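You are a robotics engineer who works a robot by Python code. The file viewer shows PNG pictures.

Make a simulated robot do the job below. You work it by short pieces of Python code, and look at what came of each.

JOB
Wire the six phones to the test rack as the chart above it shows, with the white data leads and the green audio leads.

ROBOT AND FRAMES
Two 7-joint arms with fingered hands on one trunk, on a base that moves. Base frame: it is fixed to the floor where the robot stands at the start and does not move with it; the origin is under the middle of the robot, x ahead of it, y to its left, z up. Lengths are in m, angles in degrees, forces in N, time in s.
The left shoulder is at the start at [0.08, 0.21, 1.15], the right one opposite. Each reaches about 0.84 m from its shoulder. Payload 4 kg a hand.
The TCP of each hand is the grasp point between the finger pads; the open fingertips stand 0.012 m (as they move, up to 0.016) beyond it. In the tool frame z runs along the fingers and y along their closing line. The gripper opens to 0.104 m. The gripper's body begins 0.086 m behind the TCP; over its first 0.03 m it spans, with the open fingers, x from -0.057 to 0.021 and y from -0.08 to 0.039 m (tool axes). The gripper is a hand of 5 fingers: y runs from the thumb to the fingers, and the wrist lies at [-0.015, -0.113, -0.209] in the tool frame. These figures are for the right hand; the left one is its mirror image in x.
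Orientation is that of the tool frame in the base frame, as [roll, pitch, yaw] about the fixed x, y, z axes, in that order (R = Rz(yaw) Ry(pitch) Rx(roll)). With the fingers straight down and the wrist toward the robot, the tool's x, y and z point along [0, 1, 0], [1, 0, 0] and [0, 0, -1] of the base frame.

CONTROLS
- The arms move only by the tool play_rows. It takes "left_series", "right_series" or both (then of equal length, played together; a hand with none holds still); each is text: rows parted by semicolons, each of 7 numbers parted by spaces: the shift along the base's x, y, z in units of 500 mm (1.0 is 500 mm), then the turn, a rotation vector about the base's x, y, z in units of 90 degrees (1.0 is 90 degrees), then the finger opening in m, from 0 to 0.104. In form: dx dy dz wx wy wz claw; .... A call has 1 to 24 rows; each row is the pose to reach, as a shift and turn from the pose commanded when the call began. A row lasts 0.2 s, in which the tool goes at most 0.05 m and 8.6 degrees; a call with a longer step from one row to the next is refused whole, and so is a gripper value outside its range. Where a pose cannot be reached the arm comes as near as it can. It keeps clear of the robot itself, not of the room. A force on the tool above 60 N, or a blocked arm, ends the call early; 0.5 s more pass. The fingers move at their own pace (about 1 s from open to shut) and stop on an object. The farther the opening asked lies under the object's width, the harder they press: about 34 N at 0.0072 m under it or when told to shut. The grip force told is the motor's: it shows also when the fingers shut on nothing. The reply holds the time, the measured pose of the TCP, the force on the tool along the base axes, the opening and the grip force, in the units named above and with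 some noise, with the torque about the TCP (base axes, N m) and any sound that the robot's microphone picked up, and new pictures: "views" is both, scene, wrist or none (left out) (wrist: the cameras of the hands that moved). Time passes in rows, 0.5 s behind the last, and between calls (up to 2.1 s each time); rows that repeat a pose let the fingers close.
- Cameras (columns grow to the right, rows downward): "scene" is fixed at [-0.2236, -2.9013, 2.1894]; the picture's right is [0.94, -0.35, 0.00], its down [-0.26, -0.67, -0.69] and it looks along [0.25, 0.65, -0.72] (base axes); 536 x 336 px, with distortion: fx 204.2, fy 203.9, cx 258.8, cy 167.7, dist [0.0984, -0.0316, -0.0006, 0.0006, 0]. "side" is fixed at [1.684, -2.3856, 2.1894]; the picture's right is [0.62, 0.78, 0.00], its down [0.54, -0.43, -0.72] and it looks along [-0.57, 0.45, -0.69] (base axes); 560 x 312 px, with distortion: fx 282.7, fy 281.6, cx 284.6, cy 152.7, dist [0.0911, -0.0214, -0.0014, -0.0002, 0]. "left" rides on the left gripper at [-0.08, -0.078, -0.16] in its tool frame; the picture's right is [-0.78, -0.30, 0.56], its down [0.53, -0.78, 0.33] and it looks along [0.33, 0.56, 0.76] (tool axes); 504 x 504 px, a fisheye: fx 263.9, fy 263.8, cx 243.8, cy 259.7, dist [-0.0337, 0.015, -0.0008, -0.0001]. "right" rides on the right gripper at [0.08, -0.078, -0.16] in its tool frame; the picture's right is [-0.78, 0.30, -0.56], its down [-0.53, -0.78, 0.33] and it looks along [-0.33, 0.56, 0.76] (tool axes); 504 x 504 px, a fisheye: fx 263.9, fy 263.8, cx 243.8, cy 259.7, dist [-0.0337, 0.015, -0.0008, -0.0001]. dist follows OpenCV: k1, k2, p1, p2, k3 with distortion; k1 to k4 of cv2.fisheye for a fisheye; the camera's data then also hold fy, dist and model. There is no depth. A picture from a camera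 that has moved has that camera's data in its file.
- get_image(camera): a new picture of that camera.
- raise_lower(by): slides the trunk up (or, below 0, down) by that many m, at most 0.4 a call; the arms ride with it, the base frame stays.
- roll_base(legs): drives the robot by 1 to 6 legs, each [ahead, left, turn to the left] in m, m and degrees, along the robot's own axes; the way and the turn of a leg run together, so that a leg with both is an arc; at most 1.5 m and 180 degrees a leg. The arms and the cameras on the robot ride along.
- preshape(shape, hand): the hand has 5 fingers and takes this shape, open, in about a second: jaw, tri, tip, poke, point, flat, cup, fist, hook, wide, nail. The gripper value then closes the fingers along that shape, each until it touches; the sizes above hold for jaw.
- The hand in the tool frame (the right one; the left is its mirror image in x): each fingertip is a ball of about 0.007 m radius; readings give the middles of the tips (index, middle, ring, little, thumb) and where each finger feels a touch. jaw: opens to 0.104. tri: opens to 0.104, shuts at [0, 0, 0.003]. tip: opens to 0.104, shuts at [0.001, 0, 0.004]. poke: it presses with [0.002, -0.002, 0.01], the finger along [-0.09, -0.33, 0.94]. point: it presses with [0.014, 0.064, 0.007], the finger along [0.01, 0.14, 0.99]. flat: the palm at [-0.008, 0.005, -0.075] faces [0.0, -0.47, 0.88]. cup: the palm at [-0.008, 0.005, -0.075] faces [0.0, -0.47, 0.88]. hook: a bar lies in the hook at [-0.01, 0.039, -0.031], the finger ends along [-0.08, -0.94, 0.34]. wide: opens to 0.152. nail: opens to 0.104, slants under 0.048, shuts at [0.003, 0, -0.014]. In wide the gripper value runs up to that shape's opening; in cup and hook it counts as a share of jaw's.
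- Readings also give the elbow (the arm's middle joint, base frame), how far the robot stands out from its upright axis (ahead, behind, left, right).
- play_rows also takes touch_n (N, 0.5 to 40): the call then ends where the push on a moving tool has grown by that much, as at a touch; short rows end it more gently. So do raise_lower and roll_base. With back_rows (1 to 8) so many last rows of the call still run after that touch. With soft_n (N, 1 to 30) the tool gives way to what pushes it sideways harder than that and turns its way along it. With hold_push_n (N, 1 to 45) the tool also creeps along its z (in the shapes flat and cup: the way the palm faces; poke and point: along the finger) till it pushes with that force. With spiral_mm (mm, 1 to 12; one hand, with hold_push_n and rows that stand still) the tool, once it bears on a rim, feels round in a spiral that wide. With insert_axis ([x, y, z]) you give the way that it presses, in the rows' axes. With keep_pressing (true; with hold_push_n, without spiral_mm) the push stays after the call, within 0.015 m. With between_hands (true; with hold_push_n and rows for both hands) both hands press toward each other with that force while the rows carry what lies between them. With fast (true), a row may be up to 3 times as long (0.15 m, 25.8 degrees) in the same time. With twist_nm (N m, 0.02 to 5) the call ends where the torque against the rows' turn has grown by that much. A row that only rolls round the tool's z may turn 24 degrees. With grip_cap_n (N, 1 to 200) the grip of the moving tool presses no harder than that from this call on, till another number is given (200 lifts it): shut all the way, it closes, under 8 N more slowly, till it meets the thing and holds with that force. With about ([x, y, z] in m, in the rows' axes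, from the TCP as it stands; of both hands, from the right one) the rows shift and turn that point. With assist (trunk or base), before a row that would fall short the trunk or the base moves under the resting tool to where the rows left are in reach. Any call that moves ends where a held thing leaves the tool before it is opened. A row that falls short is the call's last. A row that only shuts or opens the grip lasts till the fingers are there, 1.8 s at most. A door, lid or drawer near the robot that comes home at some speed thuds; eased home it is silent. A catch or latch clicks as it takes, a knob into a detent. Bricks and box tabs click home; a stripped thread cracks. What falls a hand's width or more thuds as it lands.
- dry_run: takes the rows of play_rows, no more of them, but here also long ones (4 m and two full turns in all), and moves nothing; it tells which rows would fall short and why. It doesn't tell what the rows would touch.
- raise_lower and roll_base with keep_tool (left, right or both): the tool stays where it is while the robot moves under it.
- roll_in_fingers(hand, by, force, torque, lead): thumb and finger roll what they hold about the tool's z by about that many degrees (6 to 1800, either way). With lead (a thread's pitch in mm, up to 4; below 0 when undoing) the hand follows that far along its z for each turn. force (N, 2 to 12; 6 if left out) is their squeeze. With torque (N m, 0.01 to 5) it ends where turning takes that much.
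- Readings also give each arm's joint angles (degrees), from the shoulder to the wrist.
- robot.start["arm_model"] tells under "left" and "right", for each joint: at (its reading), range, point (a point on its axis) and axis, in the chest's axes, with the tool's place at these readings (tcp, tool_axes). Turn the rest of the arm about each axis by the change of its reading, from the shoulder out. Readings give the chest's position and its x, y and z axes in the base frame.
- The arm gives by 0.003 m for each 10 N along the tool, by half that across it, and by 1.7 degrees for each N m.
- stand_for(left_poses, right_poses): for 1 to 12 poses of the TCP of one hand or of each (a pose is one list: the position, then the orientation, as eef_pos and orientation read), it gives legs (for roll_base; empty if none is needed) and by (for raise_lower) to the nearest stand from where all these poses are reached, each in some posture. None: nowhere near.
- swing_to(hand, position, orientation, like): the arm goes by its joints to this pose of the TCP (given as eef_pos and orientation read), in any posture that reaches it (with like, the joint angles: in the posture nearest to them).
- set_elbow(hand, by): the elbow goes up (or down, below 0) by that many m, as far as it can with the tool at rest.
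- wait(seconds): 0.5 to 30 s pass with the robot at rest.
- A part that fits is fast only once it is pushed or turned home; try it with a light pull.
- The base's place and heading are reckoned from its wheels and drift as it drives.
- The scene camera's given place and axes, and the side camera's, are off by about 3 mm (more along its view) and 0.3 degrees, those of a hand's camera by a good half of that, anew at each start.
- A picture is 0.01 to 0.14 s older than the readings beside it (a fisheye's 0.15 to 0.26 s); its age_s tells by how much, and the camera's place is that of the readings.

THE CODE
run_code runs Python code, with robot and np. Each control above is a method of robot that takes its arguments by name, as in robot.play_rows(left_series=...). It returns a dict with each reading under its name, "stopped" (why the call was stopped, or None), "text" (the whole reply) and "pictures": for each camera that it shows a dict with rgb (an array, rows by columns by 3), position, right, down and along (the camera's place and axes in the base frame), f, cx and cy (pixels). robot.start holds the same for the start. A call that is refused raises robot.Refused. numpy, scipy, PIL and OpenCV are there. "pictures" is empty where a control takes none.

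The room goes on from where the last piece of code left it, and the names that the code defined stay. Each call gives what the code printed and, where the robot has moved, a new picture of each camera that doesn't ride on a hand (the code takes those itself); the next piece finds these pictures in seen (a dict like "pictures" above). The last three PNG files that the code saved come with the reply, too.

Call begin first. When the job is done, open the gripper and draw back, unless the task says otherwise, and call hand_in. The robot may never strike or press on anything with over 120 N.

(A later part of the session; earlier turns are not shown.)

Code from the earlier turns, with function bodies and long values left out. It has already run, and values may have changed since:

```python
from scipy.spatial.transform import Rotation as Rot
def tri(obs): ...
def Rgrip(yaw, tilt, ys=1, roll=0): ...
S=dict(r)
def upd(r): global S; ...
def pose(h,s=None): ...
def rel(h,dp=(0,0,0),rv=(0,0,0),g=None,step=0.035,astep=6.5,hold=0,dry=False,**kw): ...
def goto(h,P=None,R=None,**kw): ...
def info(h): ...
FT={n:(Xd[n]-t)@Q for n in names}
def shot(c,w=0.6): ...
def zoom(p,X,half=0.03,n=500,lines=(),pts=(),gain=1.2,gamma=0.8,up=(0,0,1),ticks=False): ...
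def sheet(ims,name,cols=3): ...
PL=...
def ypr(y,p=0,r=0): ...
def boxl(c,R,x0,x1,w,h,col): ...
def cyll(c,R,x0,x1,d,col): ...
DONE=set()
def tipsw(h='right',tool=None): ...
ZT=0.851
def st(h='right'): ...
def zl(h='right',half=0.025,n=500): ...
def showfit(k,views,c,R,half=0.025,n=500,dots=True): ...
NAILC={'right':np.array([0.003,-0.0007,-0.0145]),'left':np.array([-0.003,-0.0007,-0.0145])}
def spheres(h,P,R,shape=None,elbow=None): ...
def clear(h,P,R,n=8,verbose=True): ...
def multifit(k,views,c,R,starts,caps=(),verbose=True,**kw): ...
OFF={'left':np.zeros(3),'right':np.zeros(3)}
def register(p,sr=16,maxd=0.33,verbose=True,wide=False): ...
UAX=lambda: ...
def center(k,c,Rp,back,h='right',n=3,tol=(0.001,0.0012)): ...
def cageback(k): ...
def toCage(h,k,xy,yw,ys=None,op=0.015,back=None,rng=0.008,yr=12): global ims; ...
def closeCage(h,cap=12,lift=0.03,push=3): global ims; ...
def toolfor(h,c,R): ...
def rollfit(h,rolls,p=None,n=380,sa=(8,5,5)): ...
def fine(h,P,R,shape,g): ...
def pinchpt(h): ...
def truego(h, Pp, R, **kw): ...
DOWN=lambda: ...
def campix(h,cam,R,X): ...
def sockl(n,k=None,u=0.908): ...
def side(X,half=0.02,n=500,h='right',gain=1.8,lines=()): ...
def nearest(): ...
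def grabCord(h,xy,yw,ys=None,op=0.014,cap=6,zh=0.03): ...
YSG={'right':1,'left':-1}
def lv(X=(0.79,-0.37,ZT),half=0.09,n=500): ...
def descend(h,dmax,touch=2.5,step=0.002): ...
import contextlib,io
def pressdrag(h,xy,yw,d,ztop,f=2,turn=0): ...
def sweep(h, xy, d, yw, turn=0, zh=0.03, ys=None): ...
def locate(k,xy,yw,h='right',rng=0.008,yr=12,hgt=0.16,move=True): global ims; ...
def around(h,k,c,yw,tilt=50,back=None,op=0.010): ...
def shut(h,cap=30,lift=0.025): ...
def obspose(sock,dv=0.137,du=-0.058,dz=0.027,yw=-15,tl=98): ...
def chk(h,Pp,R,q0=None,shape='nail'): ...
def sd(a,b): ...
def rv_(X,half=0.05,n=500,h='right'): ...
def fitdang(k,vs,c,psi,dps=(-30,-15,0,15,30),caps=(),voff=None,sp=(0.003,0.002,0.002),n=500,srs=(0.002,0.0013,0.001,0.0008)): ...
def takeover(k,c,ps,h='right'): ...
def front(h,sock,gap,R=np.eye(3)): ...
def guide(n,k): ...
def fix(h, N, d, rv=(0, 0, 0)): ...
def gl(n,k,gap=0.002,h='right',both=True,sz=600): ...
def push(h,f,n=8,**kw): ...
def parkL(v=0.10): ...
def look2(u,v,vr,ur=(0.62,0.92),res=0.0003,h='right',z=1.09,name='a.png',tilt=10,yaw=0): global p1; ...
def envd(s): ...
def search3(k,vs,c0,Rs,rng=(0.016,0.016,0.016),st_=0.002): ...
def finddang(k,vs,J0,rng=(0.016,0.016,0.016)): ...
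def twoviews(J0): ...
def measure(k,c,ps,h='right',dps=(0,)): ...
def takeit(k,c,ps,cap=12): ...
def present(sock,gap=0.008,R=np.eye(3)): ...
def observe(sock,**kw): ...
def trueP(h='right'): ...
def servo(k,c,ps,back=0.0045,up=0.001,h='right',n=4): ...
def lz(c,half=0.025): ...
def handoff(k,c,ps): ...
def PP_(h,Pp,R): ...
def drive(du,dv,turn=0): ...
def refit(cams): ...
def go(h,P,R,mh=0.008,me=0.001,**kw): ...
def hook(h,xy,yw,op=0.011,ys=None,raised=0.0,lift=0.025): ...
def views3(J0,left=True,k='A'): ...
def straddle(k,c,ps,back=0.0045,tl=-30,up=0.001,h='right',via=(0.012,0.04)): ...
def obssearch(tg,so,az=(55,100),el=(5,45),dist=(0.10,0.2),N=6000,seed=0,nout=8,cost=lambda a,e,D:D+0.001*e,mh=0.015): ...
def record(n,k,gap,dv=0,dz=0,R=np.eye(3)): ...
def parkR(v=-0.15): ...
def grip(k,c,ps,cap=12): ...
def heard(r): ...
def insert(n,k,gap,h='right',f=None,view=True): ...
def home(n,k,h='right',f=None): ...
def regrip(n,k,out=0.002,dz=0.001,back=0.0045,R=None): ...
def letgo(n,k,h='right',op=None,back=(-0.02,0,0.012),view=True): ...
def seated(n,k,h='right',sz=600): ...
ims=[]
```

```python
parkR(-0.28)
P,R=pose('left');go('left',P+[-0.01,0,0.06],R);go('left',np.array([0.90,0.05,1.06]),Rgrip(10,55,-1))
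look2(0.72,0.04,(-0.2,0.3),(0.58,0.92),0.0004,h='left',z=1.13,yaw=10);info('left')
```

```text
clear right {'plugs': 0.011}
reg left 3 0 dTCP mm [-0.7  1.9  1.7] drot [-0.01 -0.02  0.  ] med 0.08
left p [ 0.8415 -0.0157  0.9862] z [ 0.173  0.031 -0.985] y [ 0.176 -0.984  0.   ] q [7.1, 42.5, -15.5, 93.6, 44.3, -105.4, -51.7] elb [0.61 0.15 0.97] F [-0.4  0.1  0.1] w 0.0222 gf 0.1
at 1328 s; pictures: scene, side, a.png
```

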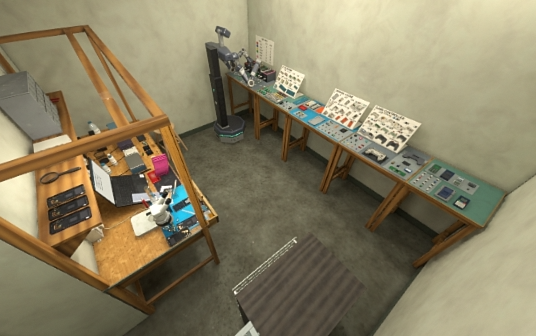

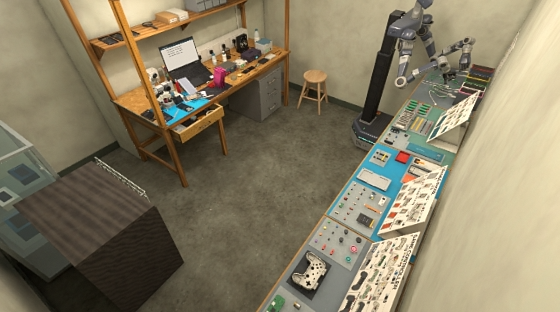

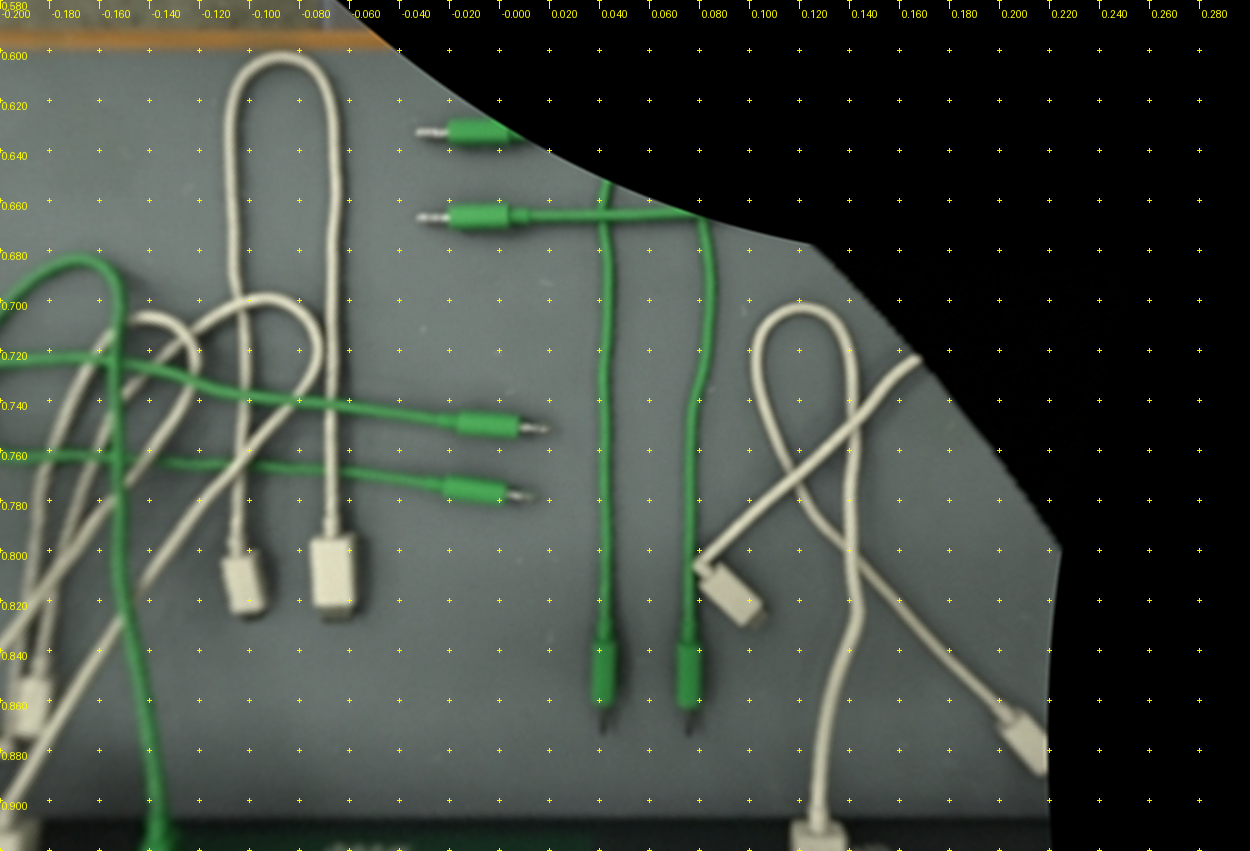

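```python
def hook(h,xy,yw,op=0.011,ys=None,raised=0.0,lift=0.025,roll=0):
    R=Rgrip(yw,0,ys or YSG[h],roll)
    if S[h+'_shape']!='nail': upd(robot.preshape(shape='nail',hand=h))
    truego(h,[xy[0],xy[1],ZT+0.0073+0.045],R,g=op);truego(h,[xy[0],xy[1],ZT+0.0073+0.014+raised],R,hold=1)
    for i in range(2):
        p=register(shot(h,0.5),verbose=False);e=np.r_[xy,0]-tipsw(h,p['tool']).mean(0);e[2]=0;ey=e@ypr(yw)[:,1];print('  hook err mm',(e*1e3).round(1),p['ok'])
        if abs(ey)<0.0015 and np.linalg.norm(e)<0.003: break
        rel(h,e*0.8,hold=1)
    with contextlib.redirect_stdout(io.StringIO()):
        rel(h,[0,0,-0.005-raised],step=0.003);rel(h,[0,0,-0.014],step=0.002,touch_n=3)
    rel(h,hold=2,hold_push_n=3);st(h);zl(h,0.04)
    if raised:
        rel(h,[0,0,raised+0.001],hold=1);rel(h,g=0,hold=4,grip_cap_n=6)
    else: rel(h,g=0,hold=4,hold_push_n=3,grip_cap_n=6)
    st(h);rel(h,[0,0,lift],step=0.007);zl(h,0.04)
ims=[];hook('left',(0.755,-0.0672),7,roll=-3,lift=0.02);rv_([0.78,-0.066,0.865],0.07);sheet(ims,'a.png')
```

```text
hook err mm [0.4 1.3 0. ] False
  p [ 0.7596 -0.0715  0.8482] F [0.8 0.6 2.2] w 0.011 gf 0.0 tips [-0.0034, 0.0125, -0.0131] [-0.003, -0.0122, -0.0155] touch None
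  p [ 0.7581 -0.0707  0.8447] F [0.1 0.  1.5] w 0.0001 gf 6.2 tips [-0.004, 0.0049, -0.0127] [-0.0034, -0.0081, -0.0149] touch None
at 1338 s; pictures: scene, side, a.png
```

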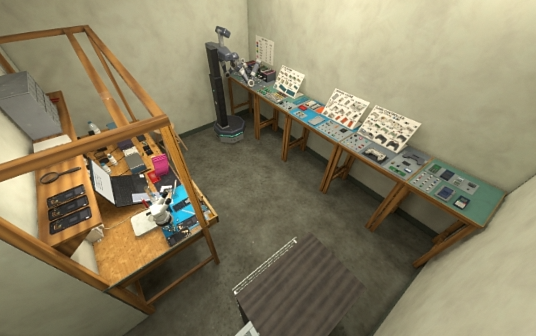

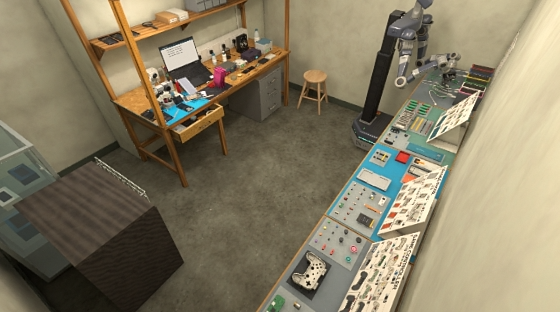

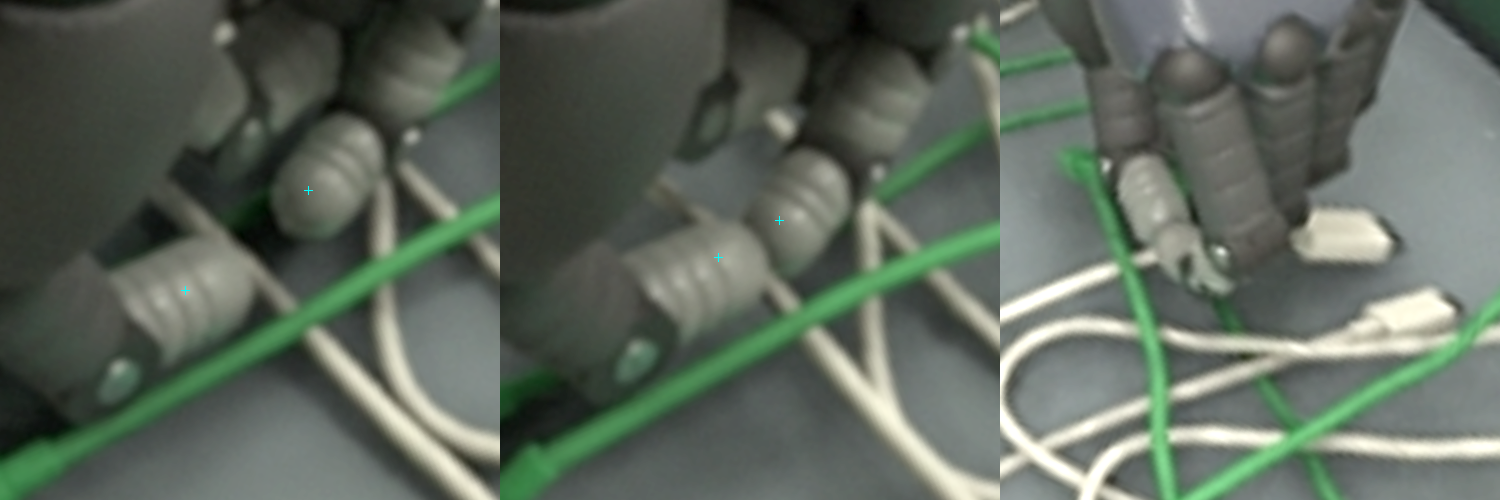

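```python
import inspect
names=[n for n,v in globals().items() if callable(v) and getattr(v,'__module__',None) in ('__main__',None) and not n.startswith('_')]
ims=[]
rel('left',[0,0,0.02],step=0.007,hold=1);st('left')
zl('left',0.06)
q=rv_(trueP('left'),0.09)
sheet(ims,'a.png')
print(trueP('left'))
```

```text
p [ 0.758  -0.0703  0.8844] F [-0.  -0.1 -0.3] w 0.0001 gf 5.9 tips [-0.004, 0.0049, -0.0127] [-0.0028, -0.0078, -0.0145] touch None
[ 0.7571 -0.068   0.8847]
at 1342 s; pictures: scene, side, a.png
```

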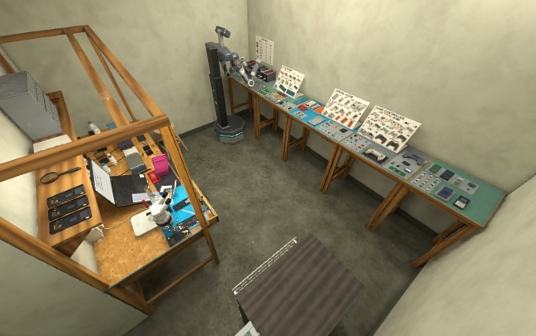

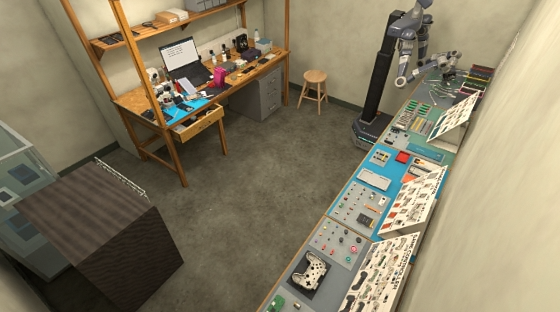

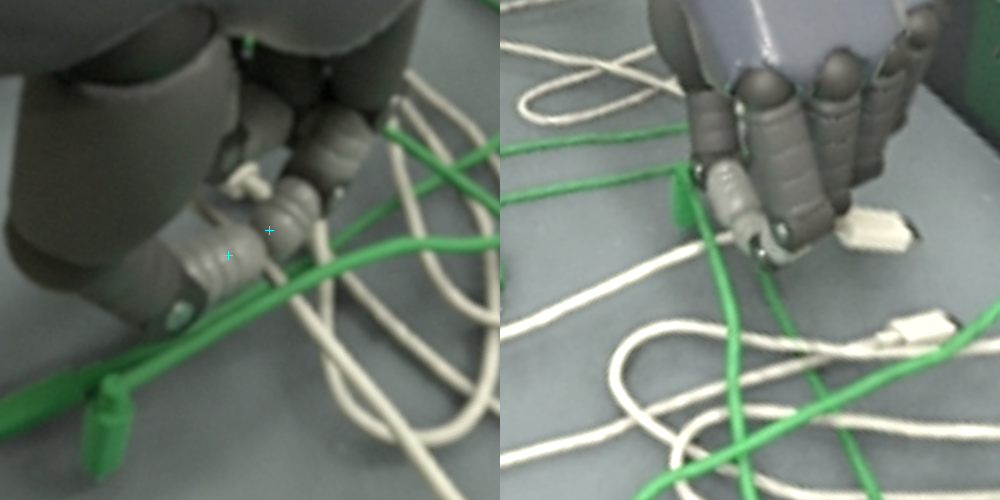

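```python
ims=[]
E=np.array([0.755,-0.055,0.912])
truego('left',E,Rgrip(-30,45,-1),step=0.008,astep=4,hold=2);st('left')
zl('left',0.06)
q=rv_(E+[0.02,-0.02,-0.01],0.07)
sheet(ims,'a.png')
```

```text
p [ 0.7671 -0.0619  0.9038] F [ 0.2  0.5 -0.2] w 0.0001 gf 5.7 tips [-0.004, 0.0049, -0.0127] [-0.0034, -0.0085, -0.015] touch None
at 1347 s; pictures: scene, side, a.png
```

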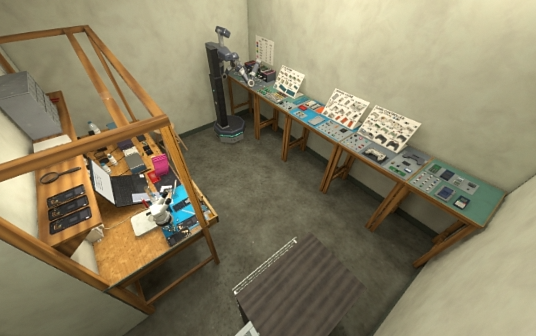

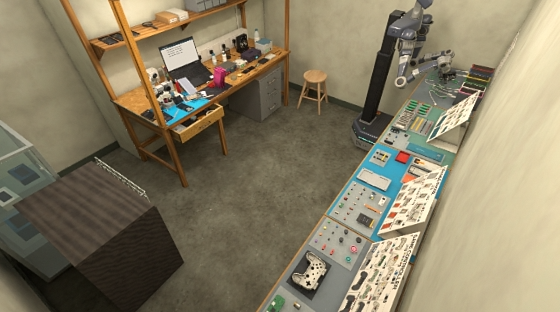

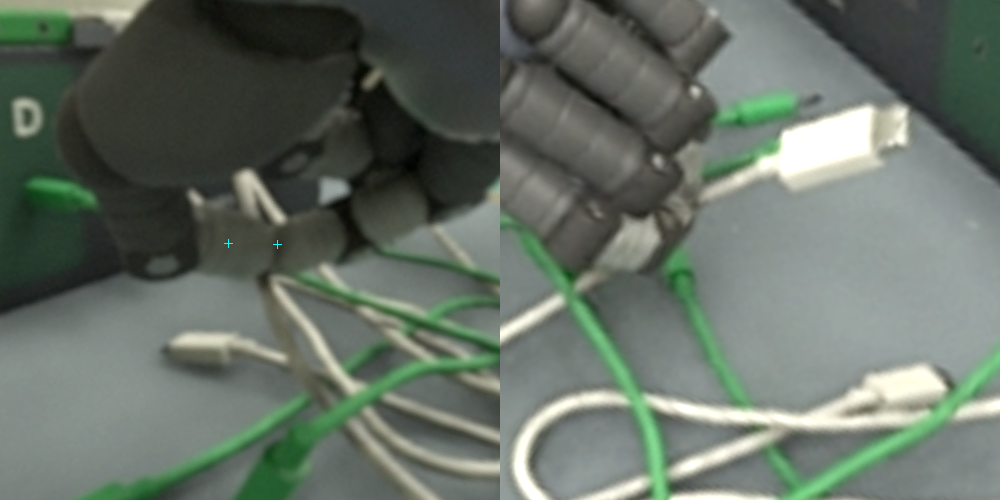

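```python
ims=[]
q0=register(shot('right'),verbose=False)
J0=np.array([0.785,-0.07,0.925])
truego('right',J0+[0.03,-0.11,-0.005],Rgrip(0,40,1),g=0.03,hold=1);a=register(shot('right'),verbose=False)
truego('right',J0+[0.003,-0.085,-0.005],Rgrip(-30,-5,1),hold=1);b=register(shot('right'),verbose=False)
l=register(shot('left'),verbose=False)
for q in (q0,a,b,l): ims.append(zoom(q,J0,0.05,500,gain=1.1));print(q['ok'],np.round(q['position'],3))
sheet(ims,'a.png',2)
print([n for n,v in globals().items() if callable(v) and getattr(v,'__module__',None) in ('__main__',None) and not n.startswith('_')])
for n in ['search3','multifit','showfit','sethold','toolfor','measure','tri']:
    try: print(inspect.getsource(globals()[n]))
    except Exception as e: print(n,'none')
```

```text
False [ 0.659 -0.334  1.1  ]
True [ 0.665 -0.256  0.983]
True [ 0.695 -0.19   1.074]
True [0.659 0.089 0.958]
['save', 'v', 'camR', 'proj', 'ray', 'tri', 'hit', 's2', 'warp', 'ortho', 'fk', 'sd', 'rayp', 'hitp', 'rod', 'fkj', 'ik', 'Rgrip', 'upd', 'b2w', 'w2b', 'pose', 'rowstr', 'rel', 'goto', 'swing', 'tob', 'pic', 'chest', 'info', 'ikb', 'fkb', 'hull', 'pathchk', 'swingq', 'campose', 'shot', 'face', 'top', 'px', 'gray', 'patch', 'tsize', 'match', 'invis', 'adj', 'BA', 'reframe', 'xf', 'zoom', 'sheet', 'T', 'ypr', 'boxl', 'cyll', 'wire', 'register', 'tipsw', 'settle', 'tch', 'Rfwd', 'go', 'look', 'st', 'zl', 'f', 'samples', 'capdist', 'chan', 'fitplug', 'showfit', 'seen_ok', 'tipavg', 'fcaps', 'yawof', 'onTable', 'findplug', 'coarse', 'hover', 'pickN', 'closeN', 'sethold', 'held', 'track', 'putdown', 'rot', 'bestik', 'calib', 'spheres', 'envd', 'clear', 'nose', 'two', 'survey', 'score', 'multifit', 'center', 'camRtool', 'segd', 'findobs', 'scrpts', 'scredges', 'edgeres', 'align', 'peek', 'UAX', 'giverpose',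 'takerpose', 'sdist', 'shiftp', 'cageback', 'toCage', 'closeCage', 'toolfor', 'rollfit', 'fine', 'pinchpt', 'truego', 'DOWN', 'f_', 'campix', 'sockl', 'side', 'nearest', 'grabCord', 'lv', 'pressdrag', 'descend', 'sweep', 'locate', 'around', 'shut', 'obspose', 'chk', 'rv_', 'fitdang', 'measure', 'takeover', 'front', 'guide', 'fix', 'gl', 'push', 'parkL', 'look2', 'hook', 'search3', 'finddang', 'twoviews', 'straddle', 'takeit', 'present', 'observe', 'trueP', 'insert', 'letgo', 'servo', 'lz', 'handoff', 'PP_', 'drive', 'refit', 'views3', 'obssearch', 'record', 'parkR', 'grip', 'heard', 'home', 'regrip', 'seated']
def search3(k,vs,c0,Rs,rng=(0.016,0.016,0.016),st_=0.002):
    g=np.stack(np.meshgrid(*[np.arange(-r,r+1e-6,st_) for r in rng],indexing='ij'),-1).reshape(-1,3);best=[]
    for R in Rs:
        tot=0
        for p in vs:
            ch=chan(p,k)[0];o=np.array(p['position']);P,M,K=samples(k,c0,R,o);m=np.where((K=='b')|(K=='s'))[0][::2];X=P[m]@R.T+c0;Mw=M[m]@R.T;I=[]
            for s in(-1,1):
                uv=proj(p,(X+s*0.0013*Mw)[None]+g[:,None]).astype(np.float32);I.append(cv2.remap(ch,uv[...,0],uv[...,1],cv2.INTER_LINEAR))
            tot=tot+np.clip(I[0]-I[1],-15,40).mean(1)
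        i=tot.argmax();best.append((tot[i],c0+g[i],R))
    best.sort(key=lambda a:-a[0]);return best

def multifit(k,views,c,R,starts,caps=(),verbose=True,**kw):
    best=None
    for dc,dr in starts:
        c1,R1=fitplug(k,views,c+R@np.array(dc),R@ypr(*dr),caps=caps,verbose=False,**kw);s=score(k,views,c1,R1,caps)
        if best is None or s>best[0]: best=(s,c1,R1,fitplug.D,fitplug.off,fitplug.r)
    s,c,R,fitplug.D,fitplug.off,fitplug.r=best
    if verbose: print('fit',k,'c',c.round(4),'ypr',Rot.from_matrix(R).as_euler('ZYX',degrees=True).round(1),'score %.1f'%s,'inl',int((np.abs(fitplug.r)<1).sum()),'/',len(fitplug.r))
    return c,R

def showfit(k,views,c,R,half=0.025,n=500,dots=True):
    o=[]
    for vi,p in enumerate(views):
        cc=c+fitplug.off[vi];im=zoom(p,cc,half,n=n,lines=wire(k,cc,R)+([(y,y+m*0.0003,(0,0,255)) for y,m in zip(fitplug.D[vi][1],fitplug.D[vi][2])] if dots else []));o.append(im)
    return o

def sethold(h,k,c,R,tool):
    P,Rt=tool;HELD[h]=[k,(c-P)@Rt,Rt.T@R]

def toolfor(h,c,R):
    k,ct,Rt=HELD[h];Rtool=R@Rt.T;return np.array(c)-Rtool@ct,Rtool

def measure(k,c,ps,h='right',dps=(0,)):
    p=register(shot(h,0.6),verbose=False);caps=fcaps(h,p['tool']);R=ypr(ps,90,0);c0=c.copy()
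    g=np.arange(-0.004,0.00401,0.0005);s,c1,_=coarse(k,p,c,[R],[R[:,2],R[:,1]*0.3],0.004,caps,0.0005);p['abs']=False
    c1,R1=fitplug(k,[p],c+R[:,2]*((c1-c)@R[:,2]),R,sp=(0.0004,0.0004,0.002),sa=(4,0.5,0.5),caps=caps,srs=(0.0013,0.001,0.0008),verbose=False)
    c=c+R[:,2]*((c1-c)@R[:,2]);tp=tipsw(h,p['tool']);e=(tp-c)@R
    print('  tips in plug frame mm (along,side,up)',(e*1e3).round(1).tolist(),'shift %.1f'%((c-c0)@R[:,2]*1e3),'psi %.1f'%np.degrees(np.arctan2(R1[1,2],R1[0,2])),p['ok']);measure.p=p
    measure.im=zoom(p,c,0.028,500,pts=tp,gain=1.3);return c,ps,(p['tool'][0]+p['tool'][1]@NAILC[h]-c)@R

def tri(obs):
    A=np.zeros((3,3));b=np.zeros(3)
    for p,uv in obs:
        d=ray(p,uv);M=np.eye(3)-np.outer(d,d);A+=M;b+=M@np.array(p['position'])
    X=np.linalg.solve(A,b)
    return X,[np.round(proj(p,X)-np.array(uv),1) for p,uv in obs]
at 1353 s; pictures: scene, side, a.png
```

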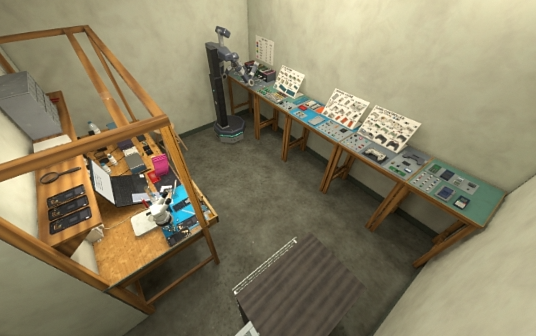

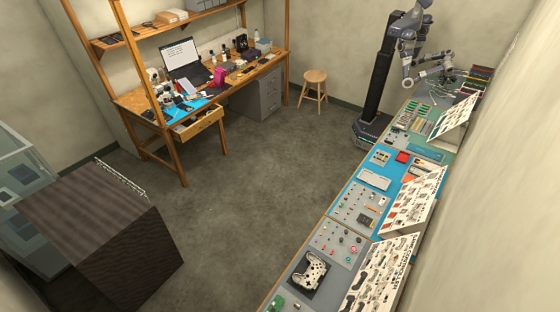

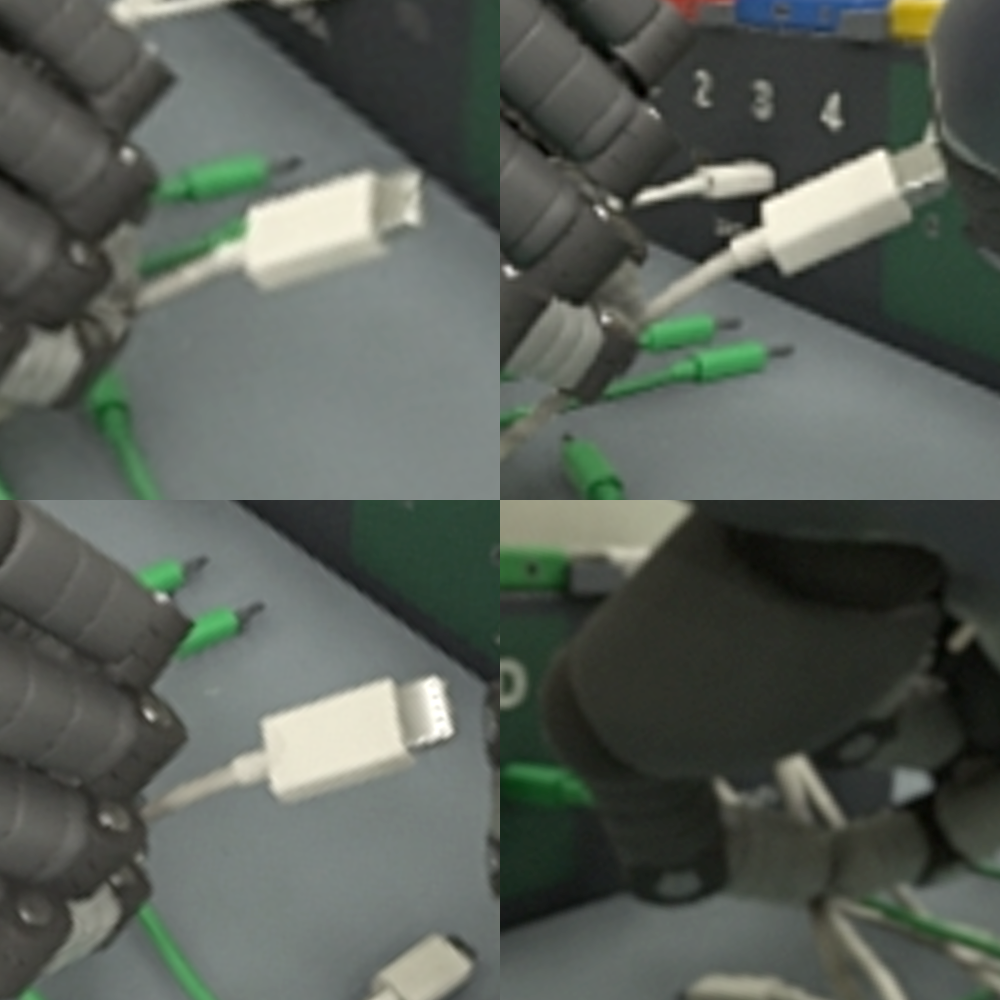

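```python
Xj,e1=tri([(a,ims[1].inv(235,250)),(b,ims[2].inv(235,270))]);Xn,e2=tri([(a,ims[1].inv(438,163)),(b,ims[2].inv(450,207))]);print(Xj,e1,Xn,e2,np.linalg.norm(Xn-Xj))
ax=(Xn-Xj)/np.linalg.norm(Xn-Xj);yw=np.degrees(np.arctan2(ax[1],ax[0]));pt=-np.degrees(np.arcsin(ax[2]));print(yw,pt)
c=Xn-ax*(0.009+0.01325)
a['abs']=b['abs']=False
c,R=multifit('A',[b,a],c,ypr(yw,pt,0),[((0,0,0),(0,0,r)) for r in range(-90,90,15)],sp=(0.003,0.002,0.002),sa=(10,5,5),voff=[1e-5,0.001],srs=(0.002,0.0013,0.001,0.0008))
ims=showfit('A',[b,a],c,R);sheet(ims,'a.png');print(R.round(2))
```

```text
[ 0.7785 -0.0743  0.9268] [array([-0. , -0.3]), array([0.3, 0.2])] [ 0.8085 -0.0986  0.9447] [array([0.1, 0.3]), array([-0.3, -0.2])] 0.04256424658633251
-39.124820286601484 -24.89789041458224
fit A c [ 0.7935 -0.0848  0.9337] ypr [-38.9 -25.6  25.7] score 47.0 inl 187 / 236
[[ 0.7   0.42 -0.57]
 [-0.57  0.82 -0.09]
 [ 0.43  0.39  0.81]]
at 1353 s; pictures: a.png
```

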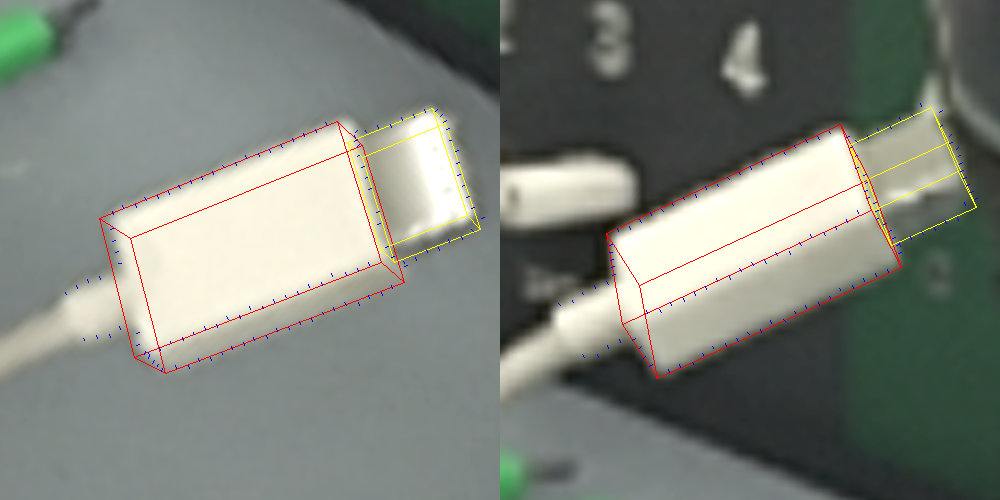

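```python
ims=[]
fw=ypr(-39)[:,0];Rt=Rgrip(-39,-20,1)
def arcp(th,r=0.032): return Xj+r*(fw*np.cos(np.radians(th))+np.array([0,0,1])*np.sin(np.radians(th)))
for th in (55,30,0,-30,-50):
    P=arcp(th)-Rt@NAILC['right'];print(th,arcp(th).round(3),clear('right',P,Rt,verbose=False))
print(NAILC)
```

```text
55 [ 0.793 -0.086  0.953] {'rack': np.float64(0.0406030020768027), 'table': np.float64(0.06353293321476285), 'wall': np.float64(0.1810645928466751), 'board': np.float64(0.22976572007190396), 'board2': np.float64(0.243902893693796), 'bits': np.float64(0.058205870212329903), 'plugs': np.float64(0.055385357317625665), 'hand': np.float64(0.021062487127672044)}
30 [ 0.8   -0.092  0.943] {'rack': np.float64(0.029624557898771928), 'table': np.float64(0.062256325037606815), 'wall': np.float64(0.1737917757595352), 'board': np.float64(0.22885091928157528), 'board2': np.float64(0.2427932948062473), 'bits': np.float64(0.0582203838643379), 'plugs': np.float64(0.053818354086063426), 'hand': np.float64(0.031913763935915156)}
0 [ 0.803 -0.094  0.927] {'rack': np.float64(0.01923673536231267), 'table': np.float64(0.06025632503760681), 'wall': np.float64(0.17046000563515917), 'board': np.float64(0.22819974537396806), 'board2': np.float64(0.24228513462872983), 'bits': np.float64(0.05829898166024757), 'plugs': np.float64(0.03797872948592161), 'hand': np.float64(0.03988332102684169)}
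-30 [ 0.8   -0.092  0.911] {'rack': np.float64(0.019791775759535175), 'table': np.float64(0.05001568857957473), 'wall': np.float64(0.1737917757595352), 'board': np.float64(0.22873262958201726), 'board2': np.float64(0.2427932948062473), 'bits': np.float64(0.058446100228315805), 'plugs': np.float64(0.026597420832612614), 'hand': np.float64(0.03459583679525783)}
-50 [ 0.794 -0.087  0.902] {'rack': np.float64(0.025343402963623037), 'table': np.float64(0.0415022663997674), 'wall': np.float64(0.17934340296362306), 'board': np.float64(0.2293791808073958), 'board2': np.float64(0.24364025186967722), 'bits': np.float64(0.05857287403547801), 'plugs': np.float64(0.02557928803761824), 'hand': np.float64(0.02838426443129663)}
{'right': array([ 0.003 , -0.0007, -0.0145]), 'left': array([-0.003 , -0.0007, -0.0145])}
at 1353 s; pictures: none, as the robot has not moved
```

```python
ims=[]
truego('right',arcp(55)+[0.005,-0.04,0.015],Rt,g=0.0,grip_cap_n=5)
truego('right',arcp(60),Rt,step=0.01,hold=1);zl('right',0.04)
truego('right',arcp(30),Rt,step=0.004,hold=1);zl('right',0.04);st()
truego('right',arcp(0),Rt,step=0.004,hold=1);zl('right',0.04);st()
sheet(ims,'a.png')
```

```text
clear right {'hand': 0.018}
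  p [ 0.7977 -0.0883  0.9281] F [-0.1  0.2  0.2] w 0.0001 gf 4.9 tips [0.0034, 0.004, -0.0133] [0.0037, -0.0074, -0.0154] touch None
  clear right {'rack': 0.019}
  p [ 0.8024 -0.0918  0.9097] F [-0.2 -0.1  0.2] w 0.0001 gf 4.9 tips [0.0034, 0.004, -0.0133] [0.0037, -0.0074, -0.0154] touch None
at 1360 s; pictures: scene, side, a.png
```

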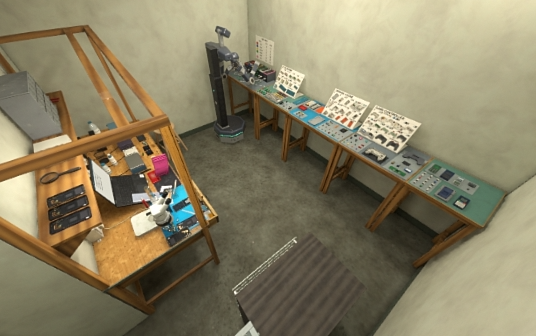

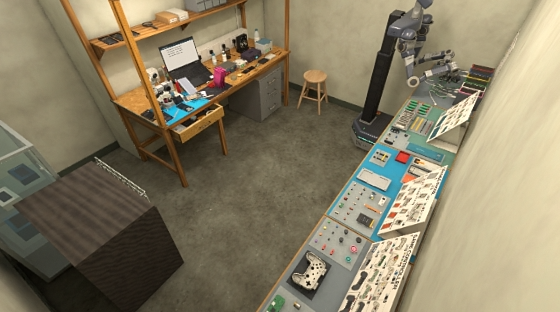

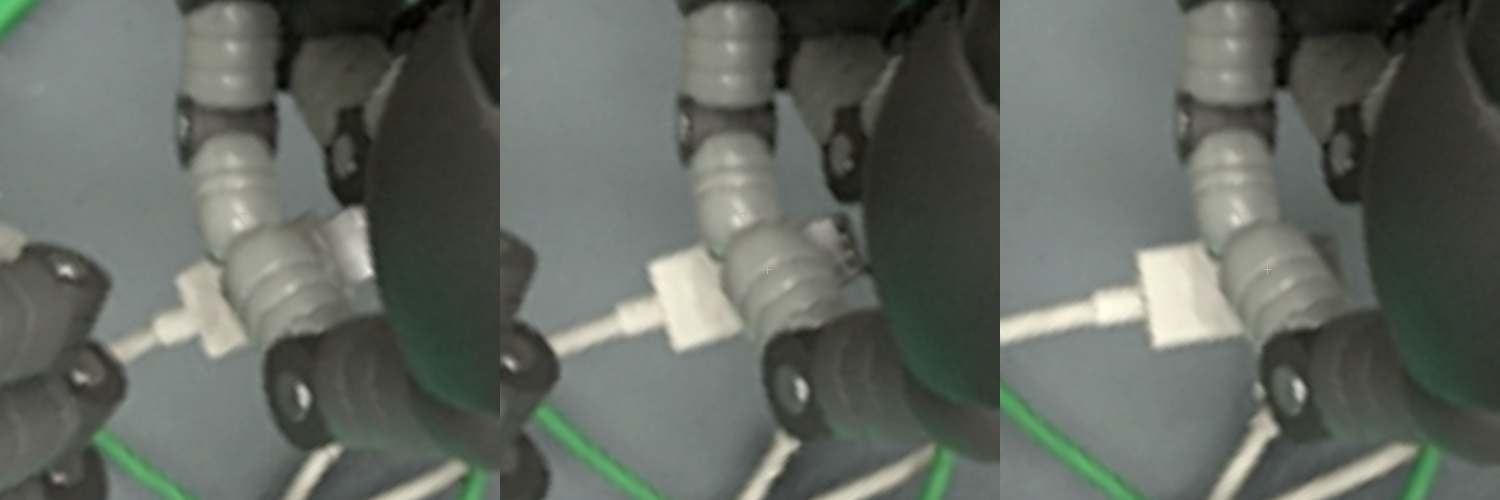

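```python
ims=[]
truego('right',arcp(30),Rt,step=0.005);truego('right',arcp(60)+[0.005,-0.03,0.01],Rt,step=0.006,hold=1);zl('right',0.06);sheet(ims,'a.png')
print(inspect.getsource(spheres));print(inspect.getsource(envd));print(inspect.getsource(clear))
print(S['right_fingertips'])
for n,bk in (('4',0.018),('blueC',0.016)):
  for tl in (0,10,20,30,40,50,60):
    R=Rgrip(0,tl,1);P=FT[n]+[-bk,0,0]-R@NAILC['right'];print(n,tl,{k:round(float(v),4) for k,v in envd(spheres('right',P,R)).items() if v<0.03})
```

```text
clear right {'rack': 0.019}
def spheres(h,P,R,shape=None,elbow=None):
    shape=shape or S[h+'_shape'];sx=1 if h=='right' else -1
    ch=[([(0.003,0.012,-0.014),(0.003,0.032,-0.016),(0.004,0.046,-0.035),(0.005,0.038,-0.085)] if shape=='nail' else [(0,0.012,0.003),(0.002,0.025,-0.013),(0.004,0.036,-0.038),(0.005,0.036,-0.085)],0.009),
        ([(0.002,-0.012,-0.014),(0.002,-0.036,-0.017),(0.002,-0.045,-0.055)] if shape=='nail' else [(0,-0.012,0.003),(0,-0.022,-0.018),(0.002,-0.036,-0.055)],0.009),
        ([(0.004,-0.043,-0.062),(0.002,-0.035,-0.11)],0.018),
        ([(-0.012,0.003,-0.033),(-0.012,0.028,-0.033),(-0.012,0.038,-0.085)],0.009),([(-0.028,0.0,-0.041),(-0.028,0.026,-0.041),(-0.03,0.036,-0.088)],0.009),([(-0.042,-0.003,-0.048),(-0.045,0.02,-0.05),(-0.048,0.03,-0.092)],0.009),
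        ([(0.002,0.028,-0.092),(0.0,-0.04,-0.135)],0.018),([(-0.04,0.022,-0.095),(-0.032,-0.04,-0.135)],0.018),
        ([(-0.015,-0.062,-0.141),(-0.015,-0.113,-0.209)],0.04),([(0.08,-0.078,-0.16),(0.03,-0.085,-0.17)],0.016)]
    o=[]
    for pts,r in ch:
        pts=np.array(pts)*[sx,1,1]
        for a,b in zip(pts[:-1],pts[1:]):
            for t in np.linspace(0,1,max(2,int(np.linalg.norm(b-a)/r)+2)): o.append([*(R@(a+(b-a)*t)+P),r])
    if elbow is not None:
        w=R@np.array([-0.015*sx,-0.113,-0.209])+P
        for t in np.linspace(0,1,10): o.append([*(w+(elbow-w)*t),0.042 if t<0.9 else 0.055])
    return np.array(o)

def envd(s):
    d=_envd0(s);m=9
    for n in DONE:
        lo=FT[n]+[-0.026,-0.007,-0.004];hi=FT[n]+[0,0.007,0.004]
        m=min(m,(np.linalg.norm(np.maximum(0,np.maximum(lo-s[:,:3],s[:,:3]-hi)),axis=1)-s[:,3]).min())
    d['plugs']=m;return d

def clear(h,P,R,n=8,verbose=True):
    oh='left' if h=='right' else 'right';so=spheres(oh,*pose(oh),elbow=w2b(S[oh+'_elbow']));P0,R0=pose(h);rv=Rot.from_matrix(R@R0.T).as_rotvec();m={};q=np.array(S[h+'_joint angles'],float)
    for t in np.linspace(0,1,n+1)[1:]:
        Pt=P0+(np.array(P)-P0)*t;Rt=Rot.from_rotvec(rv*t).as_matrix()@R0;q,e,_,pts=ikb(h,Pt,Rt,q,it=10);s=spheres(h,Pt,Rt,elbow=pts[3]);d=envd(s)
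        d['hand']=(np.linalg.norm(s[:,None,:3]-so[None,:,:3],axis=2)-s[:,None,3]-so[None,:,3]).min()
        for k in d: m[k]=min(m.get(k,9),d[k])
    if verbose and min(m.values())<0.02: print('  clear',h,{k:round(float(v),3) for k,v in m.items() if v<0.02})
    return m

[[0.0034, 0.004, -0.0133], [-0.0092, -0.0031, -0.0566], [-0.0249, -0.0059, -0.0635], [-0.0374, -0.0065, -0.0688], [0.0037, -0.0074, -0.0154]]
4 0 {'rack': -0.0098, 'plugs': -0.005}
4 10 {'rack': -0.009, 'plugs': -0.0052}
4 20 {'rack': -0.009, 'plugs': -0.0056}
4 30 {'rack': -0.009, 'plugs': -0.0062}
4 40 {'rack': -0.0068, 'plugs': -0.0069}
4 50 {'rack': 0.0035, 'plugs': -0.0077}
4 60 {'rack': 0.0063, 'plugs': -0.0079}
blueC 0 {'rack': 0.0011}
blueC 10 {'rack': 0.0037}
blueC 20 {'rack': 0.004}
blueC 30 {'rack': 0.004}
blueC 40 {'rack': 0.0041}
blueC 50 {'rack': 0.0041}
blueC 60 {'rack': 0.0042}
at 1363 s; pictures: scene, side, a.png
```

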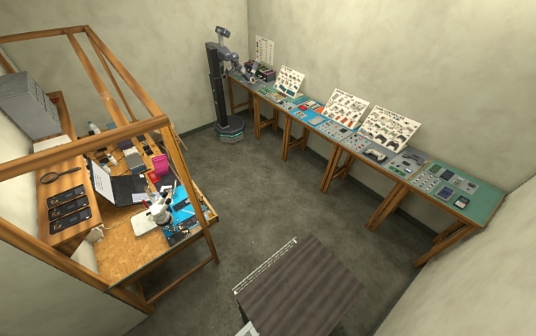

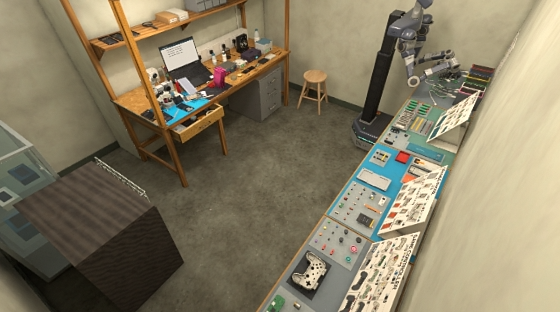

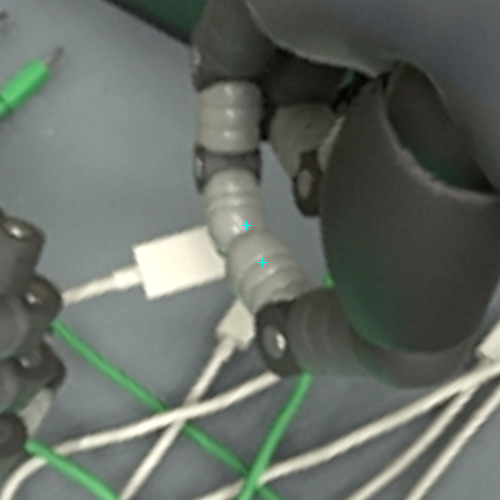

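```python
ims=[]
def ypr_of(R): return Rot.from_matrix(R).as_euler('ZYX',degrees=True).round(1)
def findstiff(k,vs,c0,yws,pts,rls=(0,),rng=(0.014,0.014,0.014),rolls=range(-45,46,15)):
    b=search3(k,vs,np.array(c0),[ypr(y,p,r) for y in yws for p in pts for r in rls],rng);s,c,R=b[0]
    print('  search',[(round(float(s),1),ypr_of(R).tolist()) for s,c,R in b[:3]])
    for q in vs: q['abs']=False
    c,R=multifit(k,vs,c,R,[((0,0,0),(0,0,r)) for r in (rolls if k!='J' else [0])],sp=(0.003,0.002,0.002),sa=(10,5,5),voff=[1e-5]+[0.001]*(len(vs)-1),srs=(0.002,0.0013,0.001,0.0008))
    ims.extend(showfit(k,vs,c,R));return c,R
J0=np.array([0.785,-0.075,0.92])
truego('right',J0+[0.003,-0.085,-0.005],Rgrip(-30,-5,1),hold=1,g=0.03);b=register(shot('right'),verbose=False)
truego('right',J0+[0.03,-0.11,-0.005],Rgrip(0,40,1),hold=1);a=register(shot('right'),verbose=False)
c,R=findstiff('A',[b,a],[0.7935,-0.085,0.927],(-50,-35,-20),(-25,-10,5),(10,))
ims+= [zoom(q,c,0.06,500,gain=1.1) for q in (b,a)]
sheet(ims,'a.png',2)
```

```text
search [(73.4, [-50.0, -10.0, 10.0]), (69.6, [-35.0, 5.0, 10.0]), (67.7, [-20.0, 5.0, 10.0])]
fit A c [ 0.7995 -0.0889  0.9181] ypr [-37.7  -2.4  24.6] score 42.9 inl 199 / 222
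at 1367 s; pictures: scene, side, a.png
```

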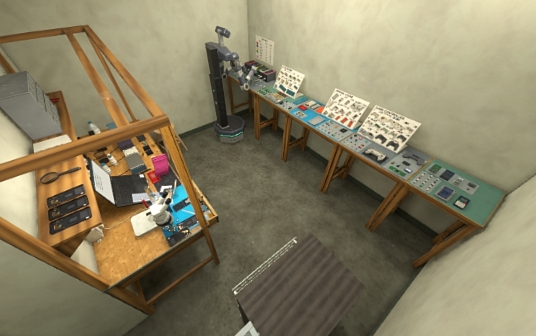

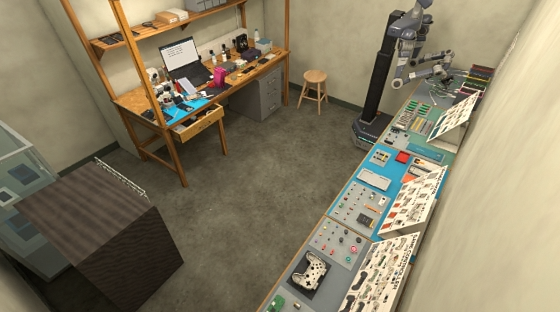

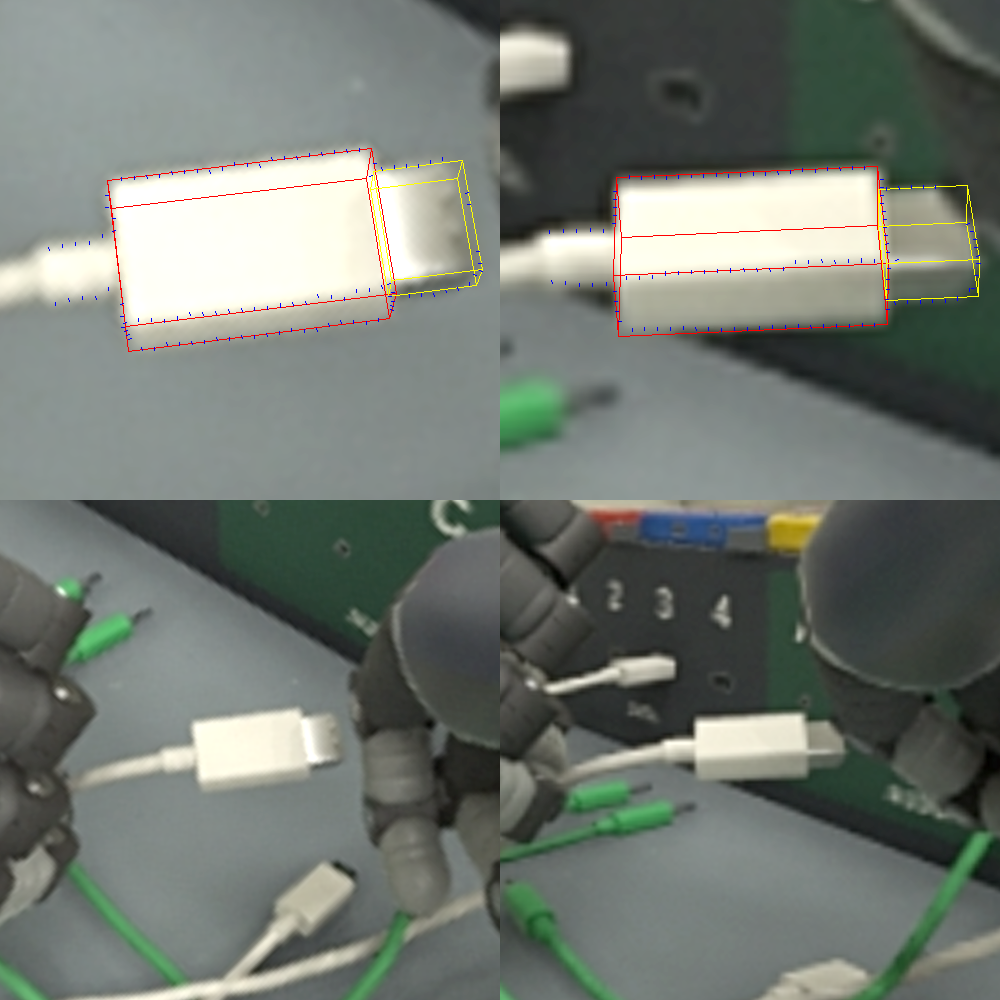

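```python
ims=[]
rel('left',[0,0,0.015],step=0.008,hold=1)
fw=ypr(-37)[:,0];Rt=Rgrip(-37,-25,1);Sd=np.array([0.757,-0.056,0.928]);Cc=Sd+fw*0.012+[0,0,0.005]
def arcp(th,r=0.048): return Cc+r*(fw*np.cos(np.radians(th))+np.array([0,0,1])*np.sin(np.radians(th)))
truego('right',arcp(35)+[0.0,-0.05,0.01],Rt,g=0.0,grip_cap_n=5)
truego('right',arcp(30),Rt,step=0.01,hold=1);zl('right',0.045)
for th in (5,-20,-40):
    truego('right',arcp(th),Rt,step=0.005,hold=1);zl('right',0.045);st()
sheet(ims,'a.png',2)
```

```text
clear right {'rack': 0.016}
  p [ 0.8031 -0.0885  0.9216] F [ 0.2  0.1 -0.2] w 0.0 gf 4.9 tips [0.0046, 0.0029, -0.0139] [0.0033, -0.0077, -0.0161] touch None
  clear right {'rack': 0.012}
  p [ 0.7994 -0.0866  0.9016] F [0.4 0.1 0.1] w 0.0 gf 4.7 tips [0.0046, 0.0029, -0.0139] [0.0033, -0.0077, -0.0161] touch None
  clear right {'rack': 0.014}
  p [ 0.7912 -0.083   0.8874] F [-0.   0.1  0.1] w 0.0 gf 4.6 tips [0.0046, 0.0029, -0.0139] [0.0033, -0.0077, -0.0161] touch None
at 1379 s; pictures: scene, side, a.png
```

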